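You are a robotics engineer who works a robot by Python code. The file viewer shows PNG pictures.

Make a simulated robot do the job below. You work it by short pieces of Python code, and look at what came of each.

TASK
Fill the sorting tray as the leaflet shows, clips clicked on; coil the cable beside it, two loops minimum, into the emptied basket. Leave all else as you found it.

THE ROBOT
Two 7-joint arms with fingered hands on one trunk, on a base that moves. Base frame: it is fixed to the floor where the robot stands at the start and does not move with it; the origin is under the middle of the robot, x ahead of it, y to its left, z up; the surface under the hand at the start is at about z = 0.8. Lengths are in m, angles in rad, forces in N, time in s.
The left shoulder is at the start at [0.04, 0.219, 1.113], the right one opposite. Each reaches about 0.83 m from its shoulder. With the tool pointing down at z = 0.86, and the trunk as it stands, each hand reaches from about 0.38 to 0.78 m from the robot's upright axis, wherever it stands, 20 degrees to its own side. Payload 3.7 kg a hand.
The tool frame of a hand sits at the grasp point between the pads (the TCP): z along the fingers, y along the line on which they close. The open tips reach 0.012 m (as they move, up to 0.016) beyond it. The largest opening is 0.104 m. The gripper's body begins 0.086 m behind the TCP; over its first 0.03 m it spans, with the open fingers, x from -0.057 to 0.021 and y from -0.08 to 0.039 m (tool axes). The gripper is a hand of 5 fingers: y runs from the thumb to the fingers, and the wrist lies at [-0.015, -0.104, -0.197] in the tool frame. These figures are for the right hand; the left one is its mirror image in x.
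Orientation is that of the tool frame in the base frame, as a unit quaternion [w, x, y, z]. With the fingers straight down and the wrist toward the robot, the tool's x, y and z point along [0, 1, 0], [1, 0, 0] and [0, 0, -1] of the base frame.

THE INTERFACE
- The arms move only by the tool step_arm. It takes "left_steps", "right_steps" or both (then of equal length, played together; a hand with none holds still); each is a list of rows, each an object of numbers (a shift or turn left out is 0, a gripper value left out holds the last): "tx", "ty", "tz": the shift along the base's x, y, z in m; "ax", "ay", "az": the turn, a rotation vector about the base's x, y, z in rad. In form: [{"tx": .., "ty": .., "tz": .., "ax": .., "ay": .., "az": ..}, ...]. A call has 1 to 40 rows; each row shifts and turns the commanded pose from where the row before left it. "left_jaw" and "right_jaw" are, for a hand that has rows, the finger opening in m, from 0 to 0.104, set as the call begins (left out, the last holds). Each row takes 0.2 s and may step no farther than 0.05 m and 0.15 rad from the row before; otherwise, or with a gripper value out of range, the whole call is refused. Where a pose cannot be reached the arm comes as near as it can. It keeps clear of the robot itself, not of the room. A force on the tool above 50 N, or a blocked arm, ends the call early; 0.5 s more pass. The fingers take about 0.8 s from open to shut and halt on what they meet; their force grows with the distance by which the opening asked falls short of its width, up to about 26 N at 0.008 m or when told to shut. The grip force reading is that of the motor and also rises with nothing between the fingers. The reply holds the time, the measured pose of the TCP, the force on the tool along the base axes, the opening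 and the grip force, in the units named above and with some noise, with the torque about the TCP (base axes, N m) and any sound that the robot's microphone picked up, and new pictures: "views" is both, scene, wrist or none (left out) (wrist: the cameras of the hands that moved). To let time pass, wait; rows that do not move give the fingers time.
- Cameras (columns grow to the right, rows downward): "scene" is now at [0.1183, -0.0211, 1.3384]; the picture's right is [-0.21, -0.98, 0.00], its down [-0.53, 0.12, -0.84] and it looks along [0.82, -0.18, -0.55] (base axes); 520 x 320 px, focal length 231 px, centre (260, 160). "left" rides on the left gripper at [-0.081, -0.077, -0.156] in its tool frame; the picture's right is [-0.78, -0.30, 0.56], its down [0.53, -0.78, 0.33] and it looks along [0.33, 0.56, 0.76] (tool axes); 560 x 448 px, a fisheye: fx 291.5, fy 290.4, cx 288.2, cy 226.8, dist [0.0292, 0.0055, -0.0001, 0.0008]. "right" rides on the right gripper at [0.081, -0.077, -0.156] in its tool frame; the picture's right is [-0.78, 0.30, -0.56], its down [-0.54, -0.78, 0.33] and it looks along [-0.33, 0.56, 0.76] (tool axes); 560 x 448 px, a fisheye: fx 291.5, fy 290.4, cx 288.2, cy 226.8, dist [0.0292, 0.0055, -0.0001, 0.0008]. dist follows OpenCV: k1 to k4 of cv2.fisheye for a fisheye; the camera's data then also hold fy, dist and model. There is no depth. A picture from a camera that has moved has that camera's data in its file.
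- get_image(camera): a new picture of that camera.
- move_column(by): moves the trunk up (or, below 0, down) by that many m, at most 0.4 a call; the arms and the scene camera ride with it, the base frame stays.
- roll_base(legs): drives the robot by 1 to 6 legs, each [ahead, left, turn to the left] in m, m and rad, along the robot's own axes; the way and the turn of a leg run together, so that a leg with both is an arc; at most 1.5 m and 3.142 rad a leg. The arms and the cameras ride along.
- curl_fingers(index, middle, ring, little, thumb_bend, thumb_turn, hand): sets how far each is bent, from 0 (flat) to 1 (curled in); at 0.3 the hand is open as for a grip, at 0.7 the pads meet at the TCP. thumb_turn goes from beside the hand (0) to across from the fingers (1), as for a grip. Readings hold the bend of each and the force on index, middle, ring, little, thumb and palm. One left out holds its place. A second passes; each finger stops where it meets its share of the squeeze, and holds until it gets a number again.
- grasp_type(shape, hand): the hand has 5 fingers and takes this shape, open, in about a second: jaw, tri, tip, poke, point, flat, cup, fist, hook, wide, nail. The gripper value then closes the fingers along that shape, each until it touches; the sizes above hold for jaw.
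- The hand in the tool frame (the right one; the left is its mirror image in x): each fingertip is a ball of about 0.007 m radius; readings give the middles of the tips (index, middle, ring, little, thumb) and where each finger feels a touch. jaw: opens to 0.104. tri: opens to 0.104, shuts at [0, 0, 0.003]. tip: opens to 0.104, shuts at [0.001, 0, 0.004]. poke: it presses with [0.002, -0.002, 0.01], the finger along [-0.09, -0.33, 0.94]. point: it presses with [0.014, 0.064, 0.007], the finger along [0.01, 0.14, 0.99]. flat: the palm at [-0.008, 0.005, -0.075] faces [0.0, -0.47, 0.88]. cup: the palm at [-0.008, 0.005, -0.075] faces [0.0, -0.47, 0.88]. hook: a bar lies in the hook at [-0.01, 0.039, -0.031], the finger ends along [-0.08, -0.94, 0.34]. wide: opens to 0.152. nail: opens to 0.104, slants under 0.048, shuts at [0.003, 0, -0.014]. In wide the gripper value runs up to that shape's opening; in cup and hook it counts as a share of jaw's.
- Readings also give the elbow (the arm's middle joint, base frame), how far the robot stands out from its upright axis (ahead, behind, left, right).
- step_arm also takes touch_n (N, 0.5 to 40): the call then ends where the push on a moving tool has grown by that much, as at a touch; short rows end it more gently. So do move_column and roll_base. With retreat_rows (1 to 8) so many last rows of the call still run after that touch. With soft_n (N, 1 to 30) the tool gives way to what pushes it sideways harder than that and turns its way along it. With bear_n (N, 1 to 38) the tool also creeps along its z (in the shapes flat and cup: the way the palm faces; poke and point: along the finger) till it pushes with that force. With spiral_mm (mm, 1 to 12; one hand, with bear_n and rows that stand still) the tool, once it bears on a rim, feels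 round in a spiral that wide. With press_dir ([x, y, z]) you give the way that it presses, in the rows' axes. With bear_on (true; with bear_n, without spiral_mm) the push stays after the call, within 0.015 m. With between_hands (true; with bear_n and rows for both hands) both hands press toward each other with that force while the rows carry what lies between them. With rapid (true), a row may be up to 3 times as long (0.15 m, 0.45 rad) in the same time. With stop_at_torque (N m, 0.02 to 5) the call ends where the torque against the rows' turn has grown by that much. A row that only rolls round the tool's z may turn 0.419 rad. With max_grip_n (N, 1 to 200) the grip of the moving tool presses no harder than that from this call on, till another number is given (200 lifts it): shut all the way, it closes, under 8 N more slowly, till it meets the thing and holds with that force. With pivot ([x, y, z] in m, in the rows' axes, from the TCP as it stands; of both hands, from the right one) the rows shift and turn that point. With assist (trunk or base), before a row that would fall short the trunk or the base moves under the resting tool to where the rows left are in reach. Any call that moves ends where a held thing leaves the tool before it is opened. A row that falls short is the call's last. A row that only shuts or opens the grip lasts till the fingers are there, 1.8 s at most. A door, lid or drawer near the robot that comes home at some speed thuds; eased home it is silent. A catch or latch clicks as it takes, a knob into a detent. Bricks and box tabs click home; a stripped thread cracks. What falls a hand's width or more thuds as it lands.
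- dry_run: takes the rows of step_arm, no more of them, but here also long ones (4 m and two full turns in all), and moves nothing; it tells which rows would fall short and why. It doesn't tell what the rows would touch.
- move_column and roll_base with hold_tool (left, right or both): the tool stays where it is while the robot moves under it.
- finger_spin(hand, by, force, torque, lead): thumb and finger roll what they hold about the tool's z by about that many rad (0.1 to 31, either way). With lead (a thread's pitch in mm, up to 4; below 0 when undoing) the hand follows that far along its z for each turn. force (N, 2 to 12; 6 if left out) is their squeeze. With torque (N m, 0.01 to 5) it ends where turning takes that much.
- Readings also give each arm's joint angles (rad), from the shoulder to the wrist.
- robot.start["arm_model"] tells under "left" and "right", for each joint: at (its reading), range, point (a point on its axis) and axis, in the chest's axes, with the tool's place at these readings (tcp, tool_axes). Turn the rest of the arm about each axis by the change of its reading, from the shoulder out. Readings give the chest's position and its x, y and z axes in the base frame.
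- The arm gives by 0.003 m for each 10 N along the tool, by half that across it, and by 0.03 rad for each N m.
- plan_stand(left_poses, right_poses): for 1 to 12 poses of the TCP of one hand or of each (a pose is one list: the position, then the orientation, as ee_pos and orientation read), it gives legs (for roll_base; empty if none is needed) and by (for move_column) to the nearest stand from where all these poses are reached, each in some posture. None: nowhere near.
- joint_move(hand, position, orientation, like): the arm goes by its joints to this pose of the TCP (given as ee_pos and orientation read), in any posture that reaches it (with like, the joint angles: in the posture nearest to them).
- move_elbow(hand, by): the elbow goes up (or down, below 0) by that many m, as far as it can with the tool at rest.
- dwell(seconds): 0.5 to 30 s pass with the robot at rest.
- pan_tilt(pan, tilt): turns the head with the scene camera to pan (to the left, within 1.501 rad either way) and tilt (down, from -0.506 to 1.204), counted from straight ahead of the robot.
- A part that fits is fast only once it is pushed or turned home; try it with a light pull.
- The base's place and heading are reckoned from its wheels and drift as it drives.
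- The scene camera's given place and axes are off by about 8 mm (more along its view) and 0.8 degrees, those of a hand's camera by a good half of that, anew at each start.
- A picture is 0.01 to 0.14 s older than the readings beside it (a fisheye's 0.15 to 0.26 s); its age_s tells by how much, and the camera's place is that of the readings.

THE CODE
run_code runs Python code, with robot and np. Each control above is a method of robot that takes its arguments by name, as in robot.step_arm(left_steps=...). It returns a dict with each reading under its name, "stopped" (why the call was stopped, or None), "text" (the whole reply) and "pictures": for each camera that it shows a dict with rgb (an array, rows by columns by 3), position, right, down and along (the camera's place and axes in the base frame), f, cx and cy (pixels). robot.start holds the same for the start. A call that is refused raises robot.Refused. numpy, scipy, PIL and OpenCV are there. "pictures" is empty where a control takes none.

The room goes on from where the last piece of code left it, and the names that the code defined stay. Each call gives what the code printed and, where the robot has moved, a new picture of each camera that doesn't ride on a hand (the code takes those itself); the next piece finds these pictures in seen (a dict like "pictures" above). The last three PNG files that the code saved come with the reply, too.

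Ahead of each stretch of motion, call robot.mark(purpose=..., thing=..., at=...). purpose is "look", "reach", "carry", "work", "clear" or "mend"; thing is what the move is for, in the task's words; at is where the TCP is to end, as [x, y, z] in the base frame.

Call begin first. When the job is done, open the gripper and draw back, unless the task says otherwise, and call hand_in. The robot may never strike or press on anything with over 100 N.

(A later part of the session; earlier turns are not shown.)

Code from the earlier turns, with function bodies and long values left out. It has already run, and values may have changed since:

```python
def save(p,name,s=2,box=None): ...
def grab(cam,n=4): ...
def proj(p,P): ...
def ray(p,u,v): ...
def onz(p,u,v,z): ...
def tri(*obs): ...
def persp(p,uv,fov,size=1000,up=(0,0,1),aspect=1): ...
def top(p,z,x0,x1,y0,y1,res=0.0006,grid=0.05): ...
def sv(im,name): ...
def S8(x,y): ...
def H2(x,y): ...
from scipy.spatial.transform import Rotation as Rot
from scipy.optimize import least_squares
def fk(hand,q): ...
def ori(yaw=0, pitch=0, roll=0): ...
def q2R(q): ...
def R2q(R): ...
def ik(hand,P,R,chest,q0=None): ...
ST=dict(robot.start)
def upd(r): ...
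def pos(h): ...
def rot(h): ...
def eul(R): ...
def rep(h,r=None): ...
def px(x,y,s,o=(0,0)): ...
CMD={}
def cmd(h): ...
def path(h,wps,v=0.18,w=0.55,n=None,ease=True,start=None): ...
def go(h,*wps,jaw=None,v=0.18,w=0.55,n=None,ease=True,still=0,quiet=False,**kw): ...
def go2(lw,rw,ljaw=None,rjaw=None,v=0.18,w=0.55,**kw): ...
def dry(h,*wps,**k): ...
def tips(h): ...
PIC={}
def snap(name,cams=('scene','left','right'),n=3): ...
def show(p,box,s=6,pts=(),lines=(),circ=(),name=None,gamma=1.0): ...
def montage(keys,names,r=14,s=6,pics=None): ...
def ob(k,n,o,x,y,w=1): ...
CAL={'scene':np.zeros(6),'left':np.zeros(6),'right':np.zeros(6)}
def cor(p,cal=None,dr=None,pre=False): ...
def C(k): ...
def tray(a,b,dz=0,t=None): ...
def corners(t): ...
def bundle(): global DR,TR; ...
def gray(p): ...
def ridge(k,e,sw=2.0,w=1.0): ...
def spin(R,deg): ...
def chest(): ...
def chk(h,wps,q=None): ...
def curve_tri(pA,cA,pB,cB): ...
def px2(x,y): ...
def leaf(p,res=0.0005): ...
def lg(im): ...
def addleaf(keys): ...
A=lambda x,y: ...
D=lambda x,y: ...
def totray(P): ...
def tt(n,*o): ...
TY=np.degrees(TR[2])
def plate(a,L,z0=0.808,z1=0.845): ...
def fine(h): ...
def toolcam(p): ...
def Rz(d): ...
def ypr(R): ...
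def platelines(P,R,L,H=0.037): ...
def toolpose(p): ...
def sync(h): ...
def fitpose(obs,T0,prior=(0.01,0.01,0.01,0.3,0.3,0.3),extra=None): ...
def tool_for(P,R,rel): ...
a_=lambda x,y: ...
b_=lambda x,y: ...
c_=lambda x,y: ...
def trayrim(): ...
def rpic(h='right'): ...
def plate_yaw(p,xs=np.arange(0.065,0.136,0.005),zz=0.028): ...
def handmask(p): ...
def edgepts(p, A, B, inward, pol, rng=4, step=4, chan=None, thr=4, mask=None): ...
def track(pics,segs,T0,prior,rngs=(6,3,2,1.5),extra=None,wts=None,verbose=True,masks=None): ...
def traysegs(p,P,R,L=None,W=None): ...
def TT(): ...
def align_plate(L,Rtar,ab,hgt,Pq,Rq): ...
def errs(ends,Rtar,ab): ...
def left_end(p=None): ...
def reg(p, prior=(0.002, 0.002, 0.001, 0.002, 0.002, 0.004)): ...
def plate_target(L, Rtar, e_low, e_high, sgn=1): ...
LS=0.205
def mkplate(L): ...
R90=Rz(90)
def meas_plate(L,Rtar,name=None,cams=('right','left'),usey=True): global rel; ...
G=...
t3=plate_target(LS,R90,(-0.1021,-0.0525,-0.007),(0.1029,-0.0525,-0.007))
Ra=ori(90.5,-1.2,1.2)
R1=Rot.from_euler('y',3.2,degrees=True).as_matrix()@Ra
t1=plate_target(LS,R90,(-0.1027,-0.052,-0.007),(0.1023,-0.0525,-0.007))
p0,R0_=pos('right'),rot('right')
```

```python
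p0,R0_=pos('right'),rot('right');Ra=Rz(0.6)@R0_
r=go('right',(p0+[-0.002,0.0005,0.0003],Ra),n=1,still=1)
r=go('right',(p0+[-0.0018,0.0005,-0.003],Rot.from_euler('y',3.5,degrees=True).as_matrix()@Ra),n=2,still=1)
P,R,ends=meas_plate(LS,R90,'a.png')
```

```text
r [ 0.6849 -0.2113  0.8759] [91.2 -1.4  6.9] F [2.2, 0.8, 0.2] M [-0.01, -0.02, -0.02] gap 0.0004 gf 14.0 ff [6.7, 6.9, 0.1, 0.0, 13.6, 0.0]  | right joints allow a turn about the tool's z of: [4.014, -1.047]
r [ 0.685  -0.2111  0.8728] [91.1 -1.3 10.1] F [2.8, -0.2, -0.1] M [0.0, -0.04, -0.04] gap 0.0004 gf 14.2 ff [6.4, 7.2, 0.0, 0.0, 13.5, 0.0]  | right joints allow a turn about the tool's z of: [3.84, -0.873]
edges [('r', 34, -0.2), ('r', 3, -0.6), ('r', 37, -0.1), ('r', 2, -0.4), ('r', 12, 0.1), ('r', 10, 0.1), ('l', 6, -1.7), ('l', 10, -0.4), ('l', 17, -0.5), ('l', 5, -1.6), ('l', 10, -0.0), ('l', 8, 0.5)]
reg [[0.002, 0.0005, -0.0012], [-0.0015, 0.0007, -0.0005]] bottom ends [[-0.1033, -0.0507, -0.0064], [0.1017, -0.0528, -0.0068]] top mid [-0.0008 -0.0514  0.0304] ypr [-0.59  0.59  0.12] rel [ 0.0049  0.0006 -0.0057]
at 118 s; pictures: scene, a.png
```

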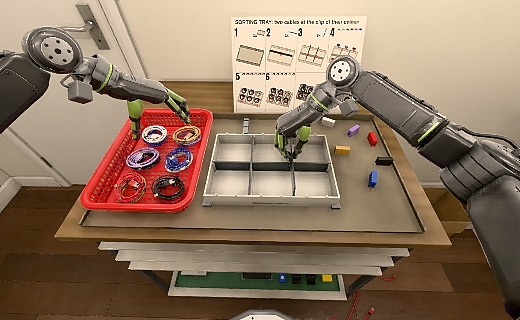

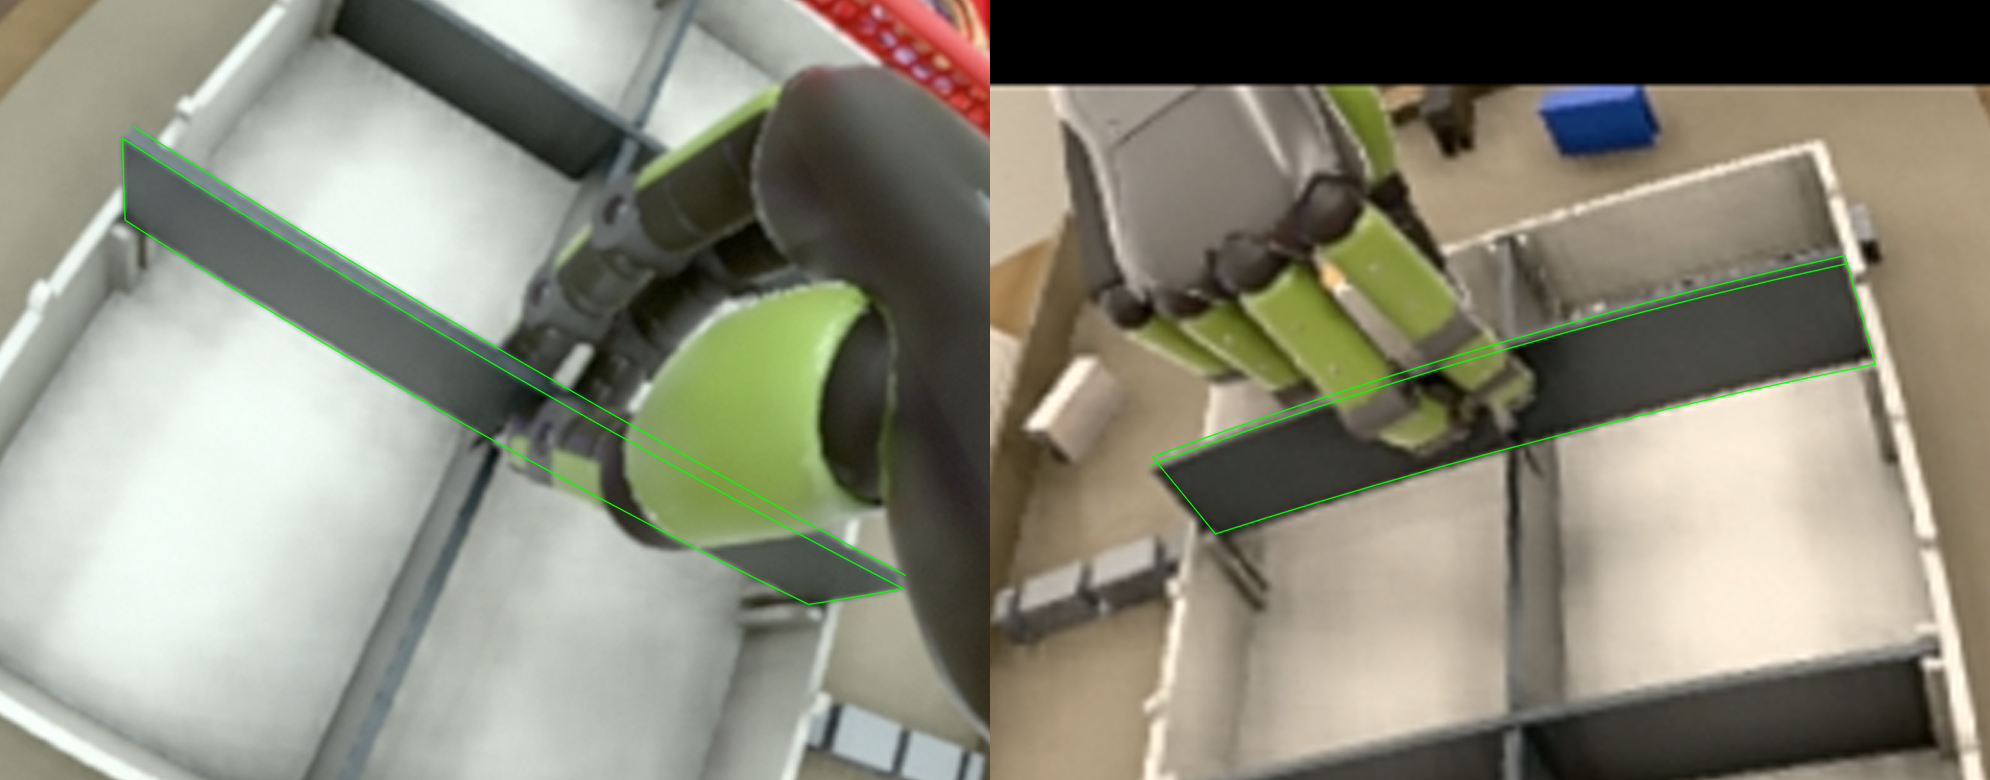

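```python
import inspect
print(pos('right'), eul(rot('right')), pos('left'), eul(rot('left')))
print([k for k in ST.keys()])
print(CMD)
```

```text
[ 0.68625254 -0.21180127  0.87418813] [91.1 -1.3 10.1] [0.6991 0.0982 0.9604] [-60.    0.2   0.2]
['stopped', 'text', 'clock', 'left_ee_pos', 'left_orientation', 'left_force', 'left_moment', 'left_finger_gap', 'left_grasp_force', 'left_shape', 'left_bend', 'left_finger forces', 'left_fingertips', 'left_joint angles', 'left_elbow', 'right_ee_pos', 'right_orientation', 'right_force', 'right_moment', 'right_finger_gap', 'right_grasp_force', 'right_shape', 'right_bend', 'right_finger forces', 'right_fingertips', 'right_joint angles', 'right_elbow', 'trunk travel left (down, up)', 'robot x, y, heading', 'stands out', 'chest position', 'chest axes', 'head pan, tilt', 'pictures', 'arm_model', "right joints allow a turn about the tool's z of", 'right_touch', 'stopped in row 5 (right hand)', "left joints allow a turn about the tool's z of", 'left_mean force', 'right_mean force', 'heard', 'stopped in row 4 (right hand)', 'stopped in row 8 (right hand)', 'stopped in row 3 (right hand)', 'stopped in row 6 (right hand)']
{'left': (array([0.7 , 0.1 , 0.96]), array([[ 0.8660254,  0.5      ,  0.       ],
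       [ 0.5      , -0.8660254,  0.       ],
       [ 0.       ,  0.       , -1.       ]]))}
at 118 s; pictures: none, as the robot has not moved
```

```python
snap('a0')
for k in ['s','l','r']:
    save(PIC['a0'+k],'a0'+k+'.png',2)
```

```text
at 118 s; pictures: a0s.png, a0l.png, a0r.png
```

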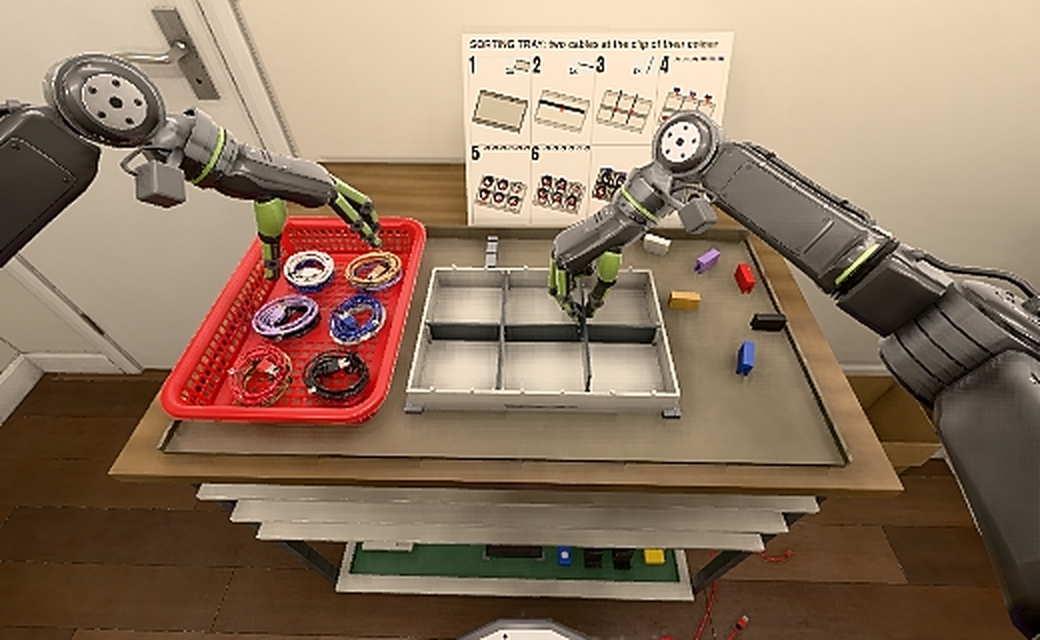

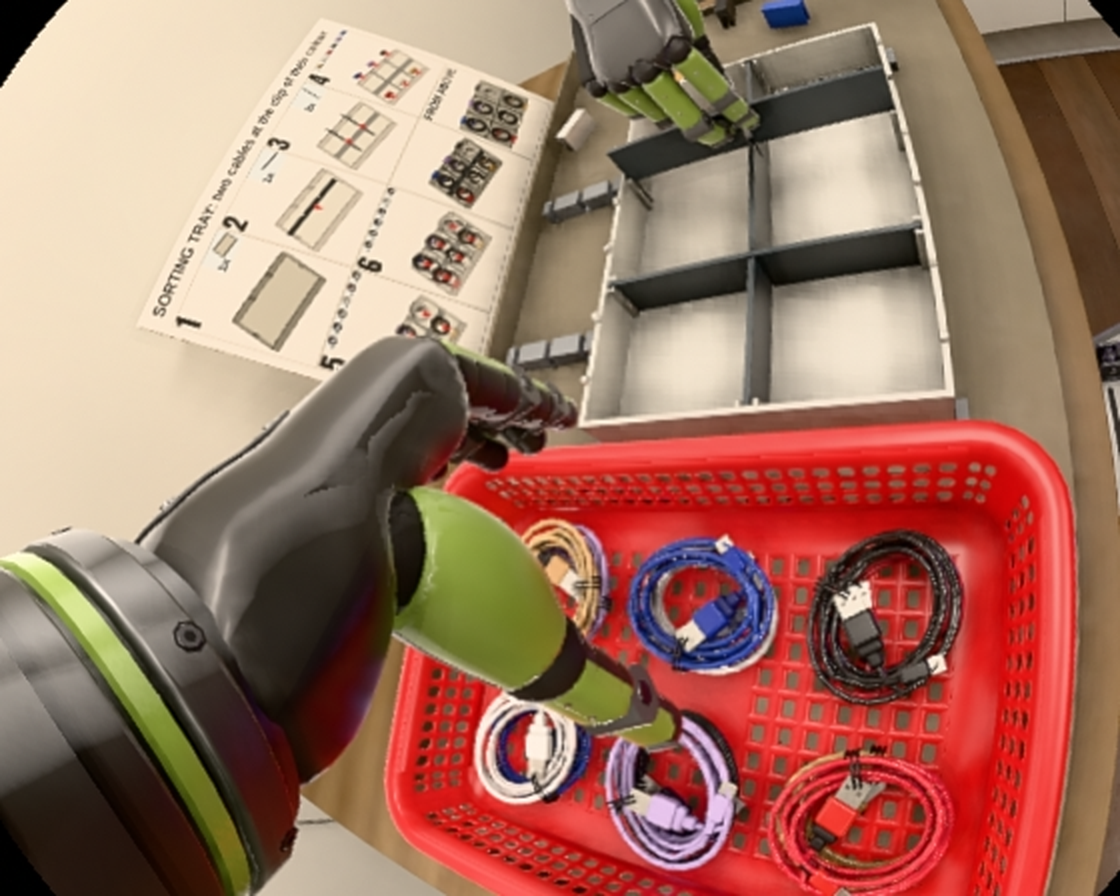

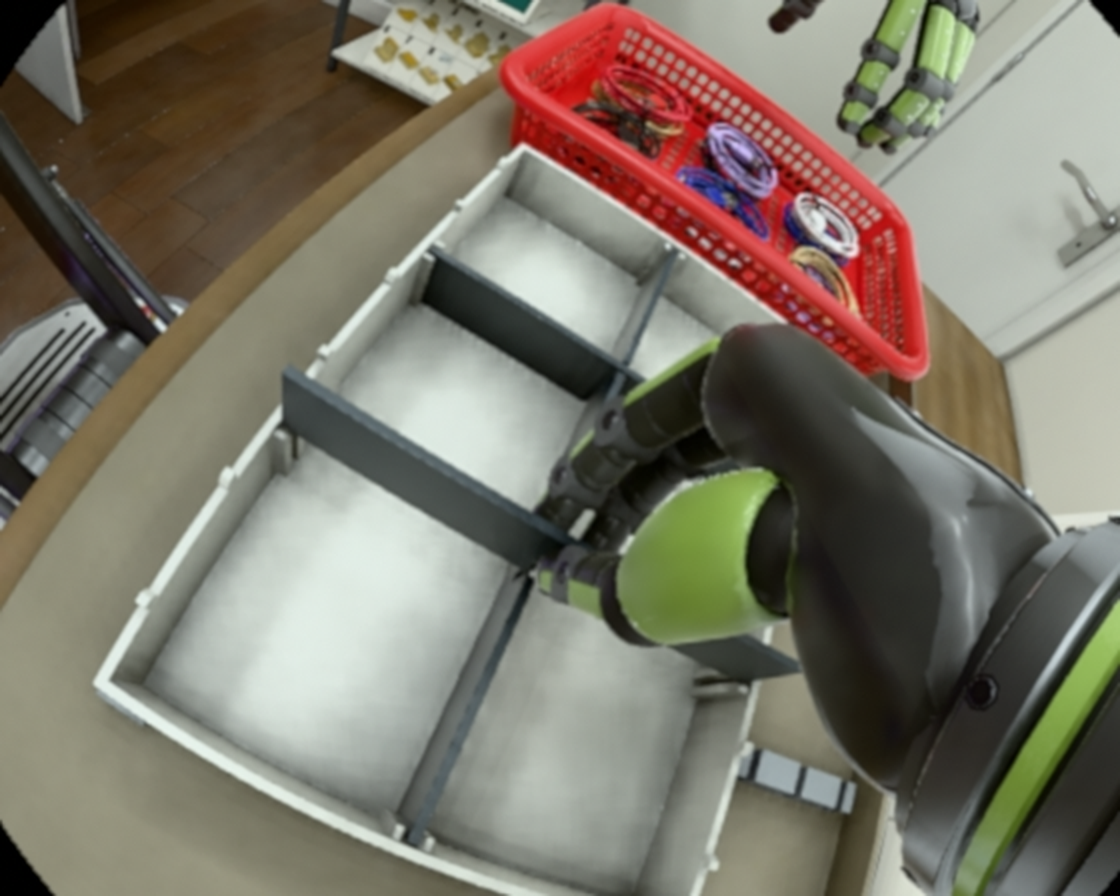

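```python
P,R=sync('right');print(P,eul(R))
robot.mark(purpose='carry',thing='short divider',at=[float(P[0]+0.001),float(P[1]),0.863])
r=go('right',(P+np.array([0.001,0,-0.0105]),R),v=0.02,touch_n=5,still=1)
R90=Rz(0) if False else None
print(ST['right_force'],ST['right_finger forces'])
import re
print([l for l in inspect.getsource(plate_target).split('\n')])
```

```text
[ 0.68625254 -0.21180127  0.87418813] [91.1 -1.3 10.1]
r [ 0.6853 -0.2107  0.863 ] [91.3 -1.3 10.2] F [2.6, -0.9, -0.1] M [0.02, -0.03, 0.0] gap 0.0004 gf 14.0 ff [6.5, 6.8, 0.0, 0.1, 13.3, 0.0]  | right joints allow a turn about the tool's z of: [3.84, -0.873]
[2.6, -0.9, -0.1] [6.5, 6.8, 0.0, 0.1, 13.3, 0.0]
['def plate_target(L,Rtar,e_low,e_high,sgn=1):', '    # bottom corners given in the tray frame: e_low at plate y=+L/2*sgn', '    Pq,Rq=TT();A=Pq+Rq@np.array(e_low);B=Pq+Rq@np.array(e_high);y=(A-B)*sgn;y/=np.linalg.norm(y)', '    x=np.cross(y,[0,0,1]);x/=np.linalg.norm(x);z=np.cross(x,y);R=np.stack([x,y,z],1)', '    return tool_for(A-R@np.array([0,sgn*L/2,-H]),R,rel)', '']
at 120 s; pictures: scene
```

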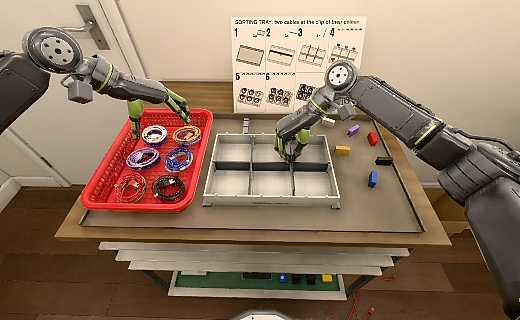

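```python
P,R=sync('right')
robot.mark(purpose='clear',thing='short divider',at=[float(a) for a in P])
r=go('right',jaw=0.016,still=5)
print(r['text'][-400:])
snap('a1',cams=('left','right'))
save(PIC['a1l'],'a1l.png',2);save(PIC['a1r'],'a1r.png',2)
```

```text
r [ 0.6846 -0.2101  0.8636] [91.3 -1.4 10.3] F [-0.3, -0.1, 0.3] M [-0.01, 0.0, 0.0] gap 0.0175 gf 0.0 ff [0.0, 0.0, 0.0, 0.0, 0.0, 0.1]  | right joints allow a turn about the tool's z of: [3.84, -0.873]
 -0.85]
right_elbow: [0.4938, -0.4755, 1.026]
right joints allow a turn about the tool's z of: [3.84, -0.873]
trunk travel left (down, up): [-0.355, 0.117]
robot x, y, heading: [0.1829, -0.1293, -0.004]
stands out: [0.612, 0.371, 0.546, 0.422]
chest position: [0.1848, -0.1293, 1.1167]
chest axes: [[1.0, -0.0073, -0.0026], [0.0073, 1.0, -0.0008], [0.0026, 0.0008, 1.0]]
head pan, tilt: [0.002, 0.86]
at 122 s; pictures: scene, a1l.png, a1r.png
```

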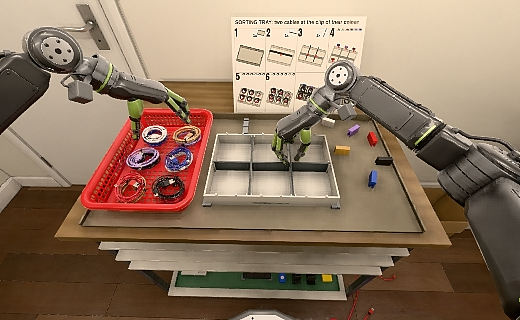

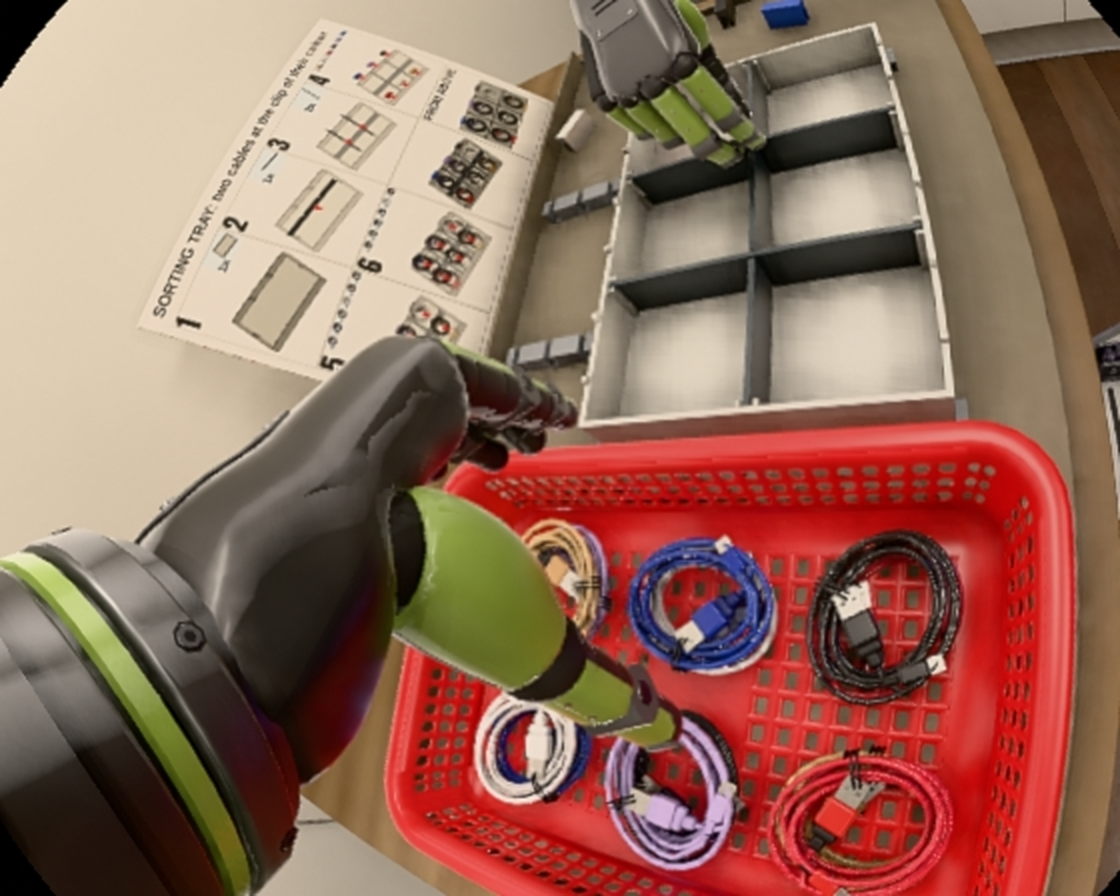

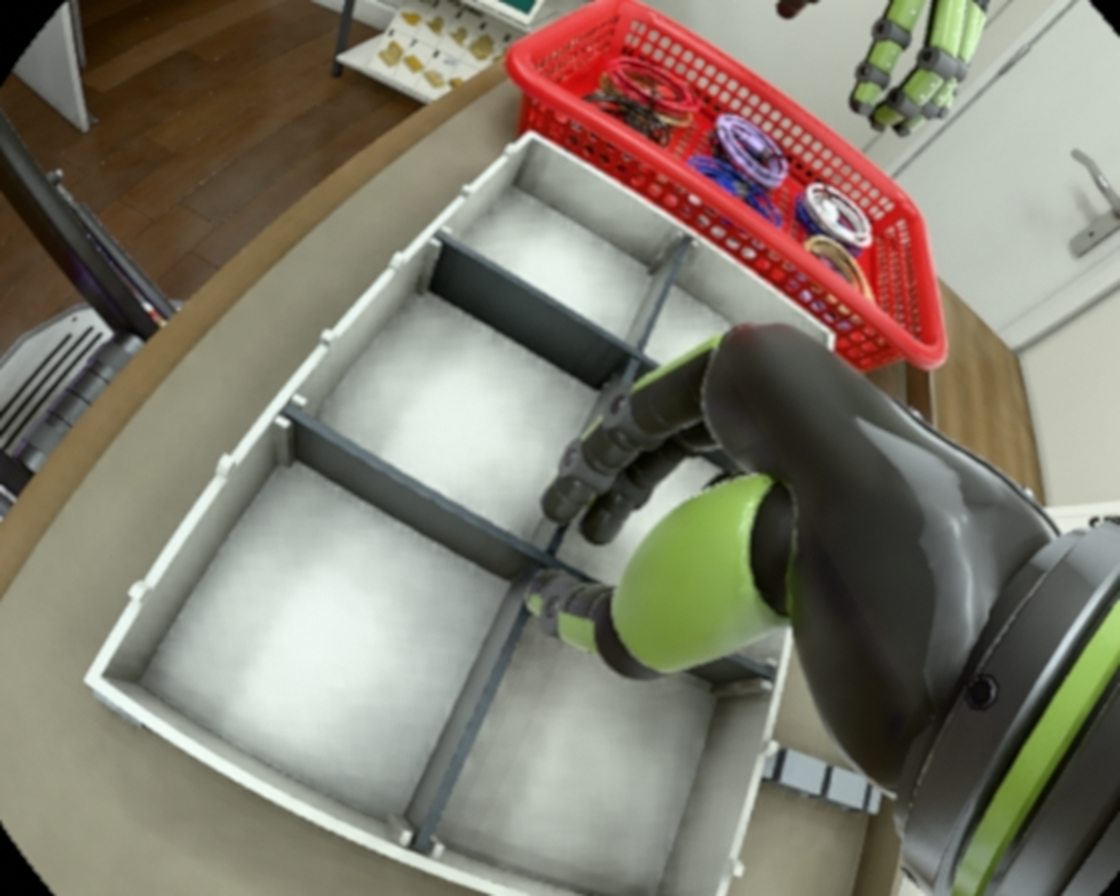

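```python
ps=[reg(cor(rpic('right'))),reg(cor(rpic('left')))]
Pq,Rq=TT()
Rp=Rq@Rot.from_euler('z',90,degrees=True).as_matrix()
for b in (-0.0525,0.0525):
    P,R=track(ps,mkplate(LS),(tray(0,b,-0.0017),Rp),(0.003,0.003,0.004,0.03,0.03,0.03),rngs=(4,3,2,1.5))
    print(totray(P),ypr(Rp.T@R))
snap('a2',cams=('scene',),n=5)
p=C('a2s')
show(p,(310,105,410,200),11,name='clips.png')
im=top(p,0.819,0.58,0.92,-0.53,-0.30,res=0.0003);sv(im,'clipstop.png')
```

```text
edges [('r', 33, 0.0), ('r', 3, 0.0), ('r', 29, -0.2), ('r', 2, -0.4), ('r', 8, -1.0), ('r', 10, -0.5), ('l', 17, -0.9), ('l', 10, -0.2), ('l', 16, -0.4), ('l', 1, -1.9), ('l', 9, 0.0), ('l', 6, -0.8)]
[-0.0012 -0.0527 -0.0012] [-0.29 -0.65 -0.4 ]
edges [('r', 13, -0.4), ('r', 19, -0.2), ('r', 11, 0.2), ('l', 20, -0.3), ('l', 11, 0.2), ('l', 18, -0.3), ('l', 8, -0.6), ('l', 8, -0.4)]
[ 0.0042  0.0508 -0.004 ] [-2.26  1.    2.26]
at 122 s; pictures: clips.png, clipstop.png
```

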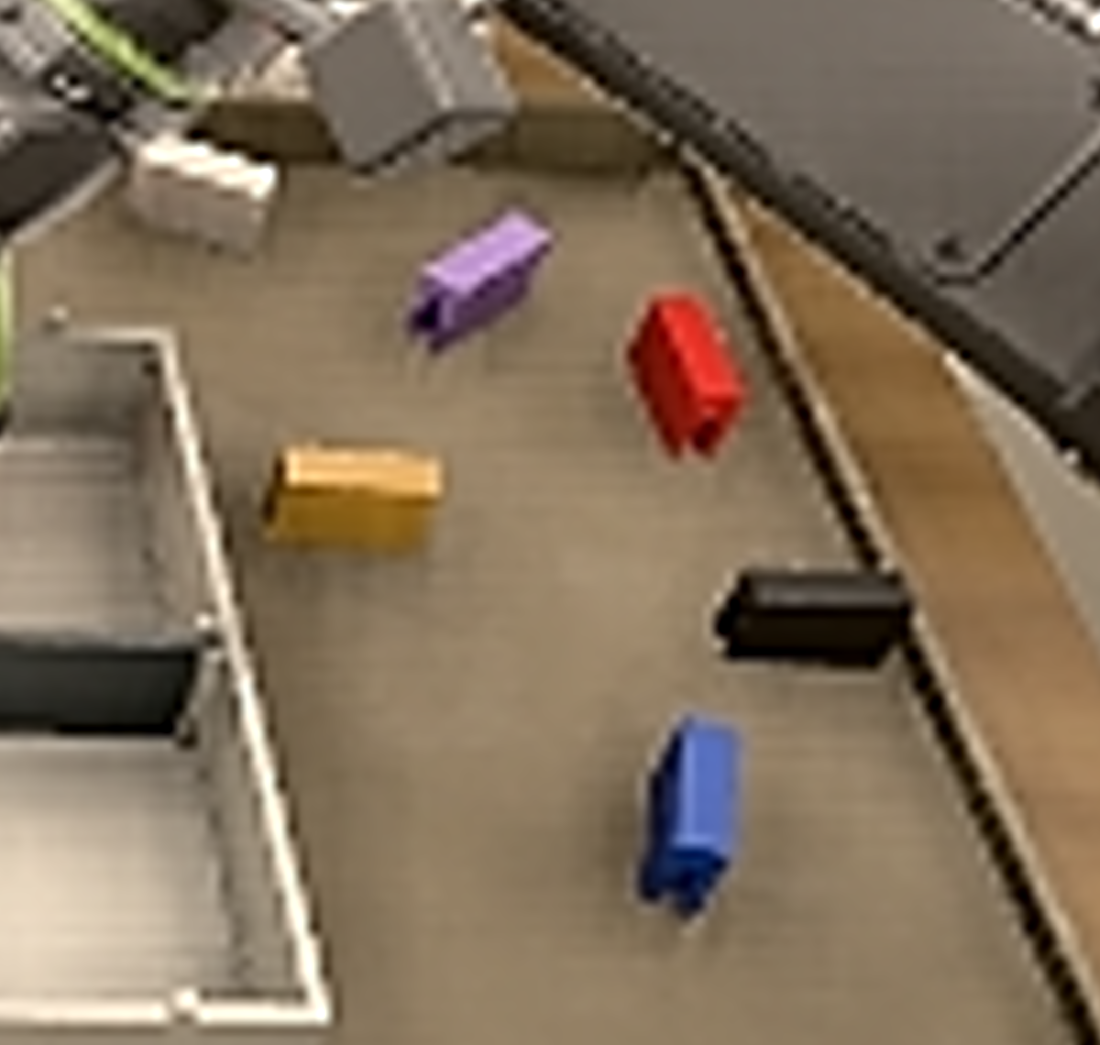

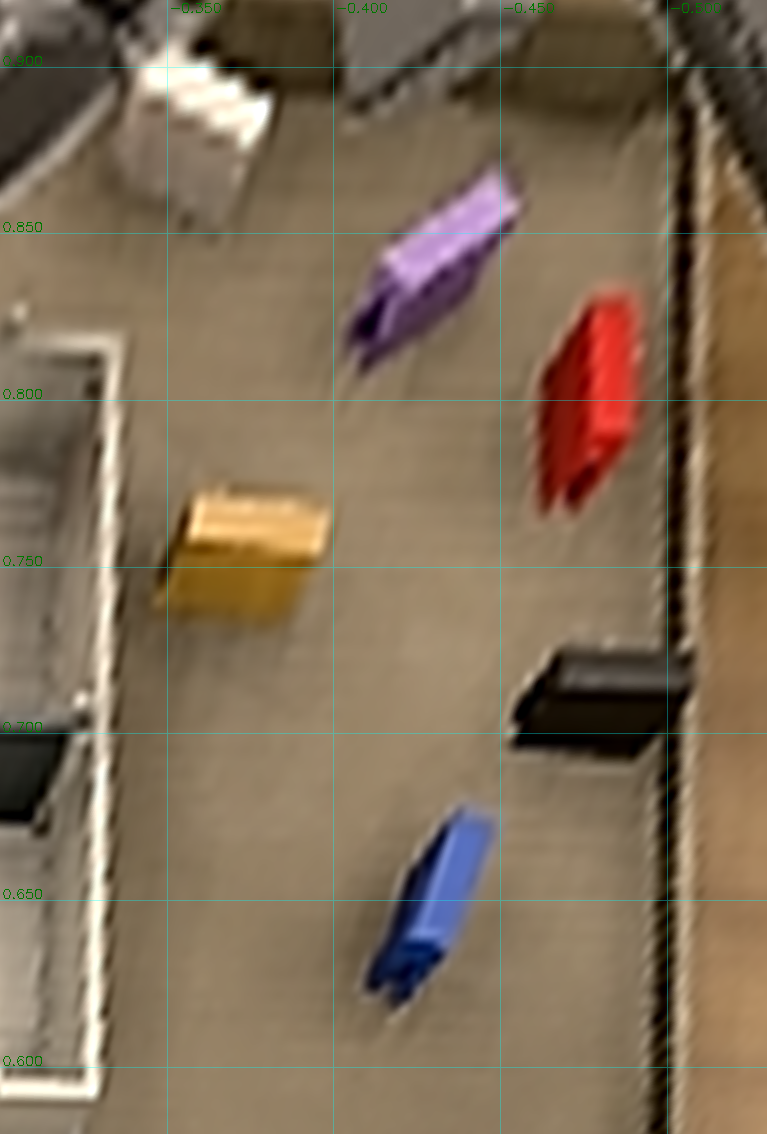

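```python
print(CAL)
from scipy.optimize import minimize
CD=[0.040,0.012,0.022]
def boxfaces(P,R,d):
    l,w,h=d[0]/2,d[1]/2,d[2]
    V=lambda a:P+np.array(a)@R.T   # origin: middle of the bottom
    return [(R[:,2],V([[l,w,h],[-l,w,h],[-l,-w,h],[l,-w,h]])),(R[:,1],V([[l,w,0],[-l,w,0],[-l,w,h],[l,w,h]])),(-R[:,1],V([[l,-w,0],[-l,-w,0],[-l,-w,h],[l,-w,h]])),
            (R[:,0],V([[l,w,0],[l,-w,0],[l,-w,h],[l,w,h]])),(-R[:,0],V([[-l,w,0],[-l,-w,0],[-l,-w,h],[-l,w,h]]))]
def boxlines(P,R,d):
    return [list(F)+[F[0]] for n,F in boxfaces(P,R,d)]
def softpoly(U,V,uv,sig):
    s=np.sign(np.sum(uv[:,0]*np.roll(uv[:,1],-1)-uv[:,1]*np.roll(uv[:,0],-1)));m=1
    from scipy.special import ndtr
    for a,b in zip(uv,np.roll(uv,-1,0)):
        e=b-a;e=e/(np.linalg.norm(e)+1e-9);m=m*ndtr(s*(e[0]*(V-a[1])-e[1]*(U-a[0]))/sig)
    return m
def boxres(p,P,R,d,win,sig=0.7,mask=None):
    x0,y0,x1,y1=win;U,V=np.meshgrid(np.arange(x0,x1),np.arange(y0,y1));I=p['rgb'][y0:y1,x0:x1].astype(float).reshape(-1,3)
    A=[softpoly(U,V,proj(p,F),sig).ravel() for n,F in boxfaces(P,R,d) if n@(p['position']-F.mean(0))>0]
    bg=np.clip(1-sum(A),0,1);u=((U-U.mean())/(x1-x0)).ravel();v=((V-V.mean())/(y1-y0)).ravel()
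    A=np.array(A+[bg,bg*u,bg*v]).T;w=np.ones(len(I)) if mask is None else mask[y0:y1,x0:x1].ravel().astype(float)
    c=np.linalg.solve((A*w[:,None]).T@A+1e-6*np.eye(A.shape[1]),(A*w[:,None]).T@I)
    return ((A@c-I)*w[:,None]).ravel()
def window(p,P,R,d,m=5):
    uv=proj(p,np.vstack([F for n,F in boxfaces(P,R,d)]));h,w=p['rgb'].shape[:2]
    return (max(0,int(uv[:,0].min())-m),max(0,int(uv[:,1].min())-m),min(w,int(uv[:,0].max())+m+1),min(h,int(uv[:,1].max())+m+1))
CL={'white':[0.877,-0.353,65],'purple':[0.838,-0.427,-52],'red':[0.797,-0.474,-3],'yellow':[0.752,-0.37,85],'black':[0.705,-0.478,90],'blue':[0.643,-0.425,-22]}
ZM=0.808
def cpose(c): return np.array([c[0],c[1],ZM]),Rot.from_euler('z',c[2],degrees=True).as_matrix()
p=reg(C('a2s')) if False else C('a2s')
def fitall(p,names,dims=True):
    global CD
    for it in range(2):
        W={k:window(p,*cpose(CL[k]),CD,4) for k in names}
        def f(x):
            d=x[:3]/1000 if dims else CD
            return np.concatenate([boxres(p,*cpose([x[3+3*i]/1000,x[4+3*i]/1000,x[5+3*i]]),d,W[k],0.5) for i,k in enumerate(names)]+[(x[:3]-np.array(CD)*1000)*0.1])
        x0=np.r_[np.array(CD)*1000,np.concatenate([[CL[k][0]*1000,CL[k][1]*1000,CL[k][2]] for k in names])]
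        s=least_squares(f,x0,loss='soft_l1',f_scale=20,diff_step=None,x_scale=1);x=s.x
        if dims: CD=list(x[:3]/1000)
        for i,k in enumerate(names): CL[k]=[x[3+3*i]/1000,x[4+3*i]/1000,x[5+3*i]]
fitall(p,['purple','red','yellow','blue'])
fitall(p,['white','black'],False)
print(np.round(CD,4),{k:np.round(v,4).tolist() for k,v in CL.items()})
show(p,(310,105,410,200),11,lines=sum([boxlines(*cpose(CL[k]),CD) for k in CL],[]),name='clips.png');
```

```text
{'scene': array([ 0.00181638, -0.0058745 ,  0.00637477,  0.00295973,  0.0001141 ,
       -0.00180066]), 'left': array([-0.00127888, -0.00578855, -0.00048251, -0.00032608,  0.00092887,
       -0.00219937]), 'right': array([-0.00052777, -0.00479104,  0.00666553,  0.00411397,  0.00531229,
        0.00480456])}
[0.04   0.0131 0.0233] {'white': [0.8773, -0.3557, 60.6], 'purple': [0.8358, -0.4275, -53.4375], 'red': [0.7973, -0.475, -1.4129], 'yellow': [0.7513, -0.3711, 81.4228], 'black': [0.7089, -0.4805, 85.9982], 'blue': [0.6469, -0.4283, -21.7977]}
at 122 s; pictures: clips.png
```

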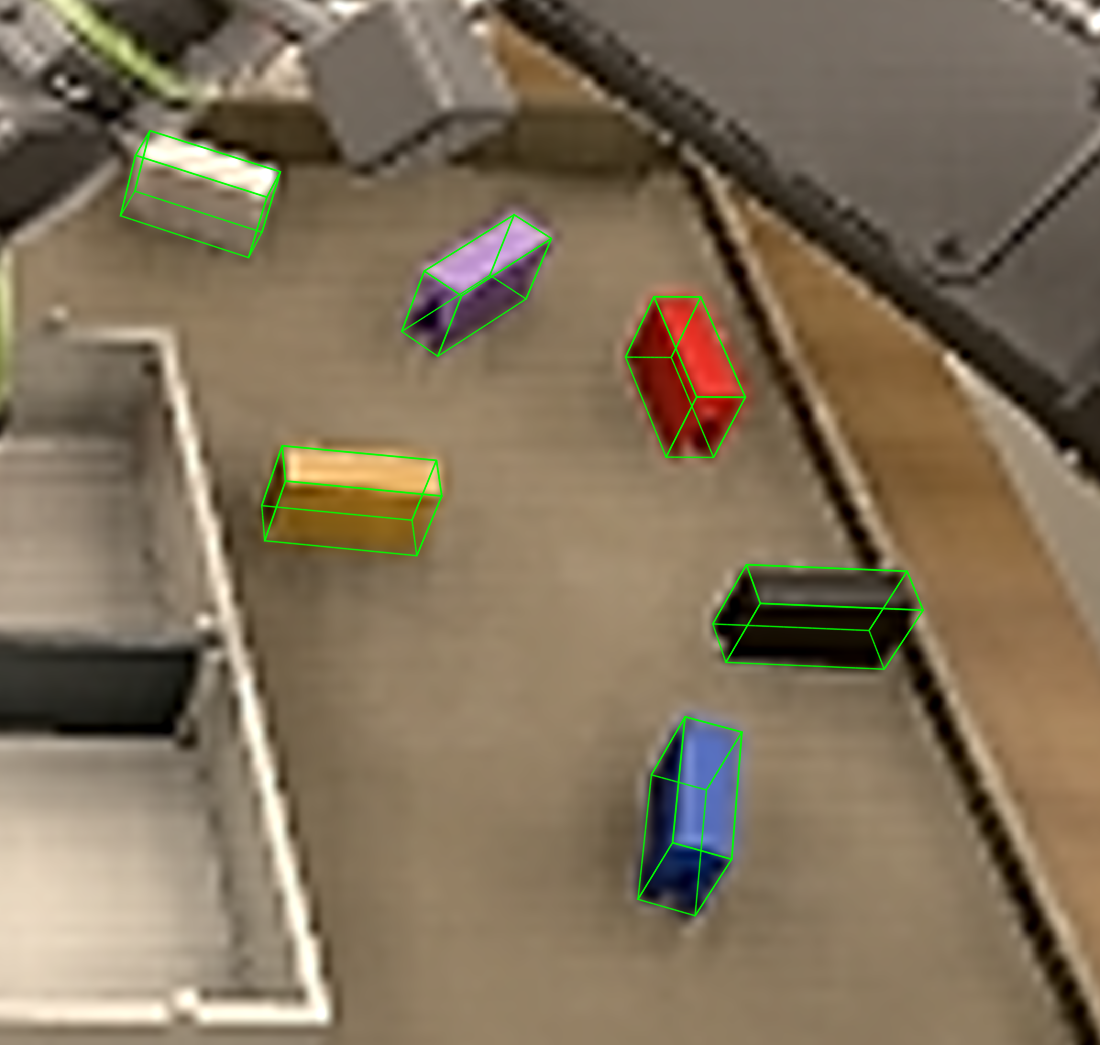

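```python
SEAT={'blue':(1,0.105),'purple':(1,0),'black':(1,-0.105),'red':(-1,0.105),'white':(-1,0),'yellow':(-1,-0.105)}
def cyaw(k):
    y=CL[k][2]-90
    while y<-45: y+=180
    while y>135: y-=180
    return y
for k in CL:
    c=CL[k];Rk=ori(cyaw(k));s=SEAT[k]
    print(k,round(cyaw(k),1))
    dry('right',(np.array([c[0],c[1],0.89]),Rk),(np.array([c[0],c[1],0.827]),Rk),(np.array([c[0],c[1],0.90]),Rk),(tray(s[0]*0.1056,s[1],0.03),ori(TY)),(tray(s[0]*0.1056,s[1],0.0),ori(TY)))
print(ST['right_joint angles'])
```

```text
white -29.4
38 every row is in reach
right fingertips at the last pose, as now bent (base frame): [[0.593, -0.148, 0.845], [0.592, -0.165, 0.845], [0.569, -0.18, 0.904], [0.568, -0.191, 0.911], [0.561, -0.155, 0.846]]
purple 36.6
24 every row is in reach
right fingertips at the last pose, as now bent (base frame): [[0.804, -0.154, 0.845], [0.803, -0.171, 0.845], [0.781, -0.186, 0.904], [0.779, -0.197, 0.911], [0.773, -0.161, 0.846]]
red 88.6
35 right hand would fall short: row 7, 8, 9, 12 (row 7: the arm is stretched; short by 0.012 m and 0.017 rad; another posture of the arm reaches the last pose; with assist the robot looks for a place from which the rows are in reach)
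right fingertips at the last pose, as now bent (base frame): [[0.596, -0.043, 0.845], [0.595, -0.06, 0.845], [0.573, -0.075, 0.904], [0.571, -0.086, 0.911], [0.565, -0.05, 0.846]]
yellow -8.6
30 every row is in reach
right fingertips at the last pose, as now bent (base frame): [[0.589, -0.253, 0.845], [0.589, -0.27, 0.845], [0.567, -0.285, 0.904], [0.565, -0.296, 0.911], [0.558, -0.26, 0.846]]
black -4.0
30 every row is in reach
right fingertips at the last pose, as now bent (base frame): [[0.8, -0.259, 0.845], [0.8, -0.276, 0.845], [0.777, -0.291, 0.904], [0.776, -0.302, 0.911], [0.769, -0.266, 0.846]]
blue 68.2
27 every row is in reach
right fingertips at the last pose, as now bent (base frame): [[0.807, -0.049, 0.845], [0.806, -0.066, 0.845], [0.784, -0.081, 0.904], [0.783, -0.092, 0.911], [0.776, -0.056, 0.846]]
[1.215, 0.464, -1.129, 1.246, 1.766, -1.447, -0.85]
at 122 s; pictures: scene
```

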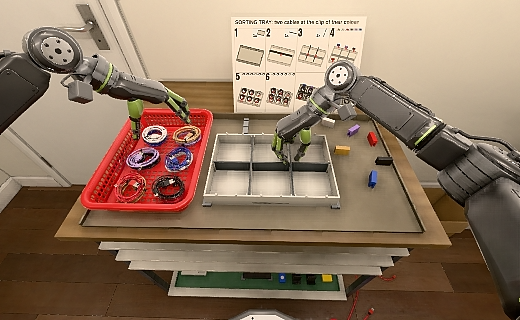

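```python
k='blue';c=CL[k];Rk=ori(cyaw(k));P,R=sync('right')
robot.mark(purpose='reach',thing='blue clip',at=[c[0],c[1],0.826])
go('right',(P+np.array([0,-0.01,0.03]),R),(np.array([c[0]+0.005,c[1]+0.04,0.89]),ori(cyaw(k)+5,0,2)),(np.array([c[0],c[1],0.862]),Rk),jaw=0.04,still=1)
snap('b0',cams=('scene','right'))
print(ST['right_fingertips'],tips('right'))
p=C('b0r');save(PIC['b0r'],'b0r.png',2)
show(p,(200,200,360,340),7,lines=boxlines(*cpose(CL[k]),CD),name='z.png')
ps=PIC['b0s'];save(ps,'leaf.png',8,(228,12,372,118))
```

```text
r [ 0.6465 -0.4261  0.8634] [68.5  0.  -0.1] F [0.9, 0.3, 0.3] M [0.0, 0.02, -0.02] gap 0.0396 gf 0.0 ff [0.1, 0.0, 0.0, 0.0, 0.0, 0.0]  | right joints allow a turn about the tool's z of: [3.316, -2.443]
[[0.0089, 0.0258, 0.0044], [-0.0094, 0.0278, 0.0033], [-0.0249, -0.0079, -0.0544], [-0.0362, -0.007, -0.062], [-0.0003, -0.0284, 0.0032]] [[ 0.64766017 -0.398834    0.85899212]
 [ 0.66542178 -0.40366441  0.86012884]
 [ 0.66667923 -0.44253843  0.91784591]
 [ 0.67751068 -0.44583033  0.92546844]
 [ 0.63639967 -0.45264373  0.86019002]]
at 124 s; pictures: scene, b0r.png, z.png, leaf.png
```

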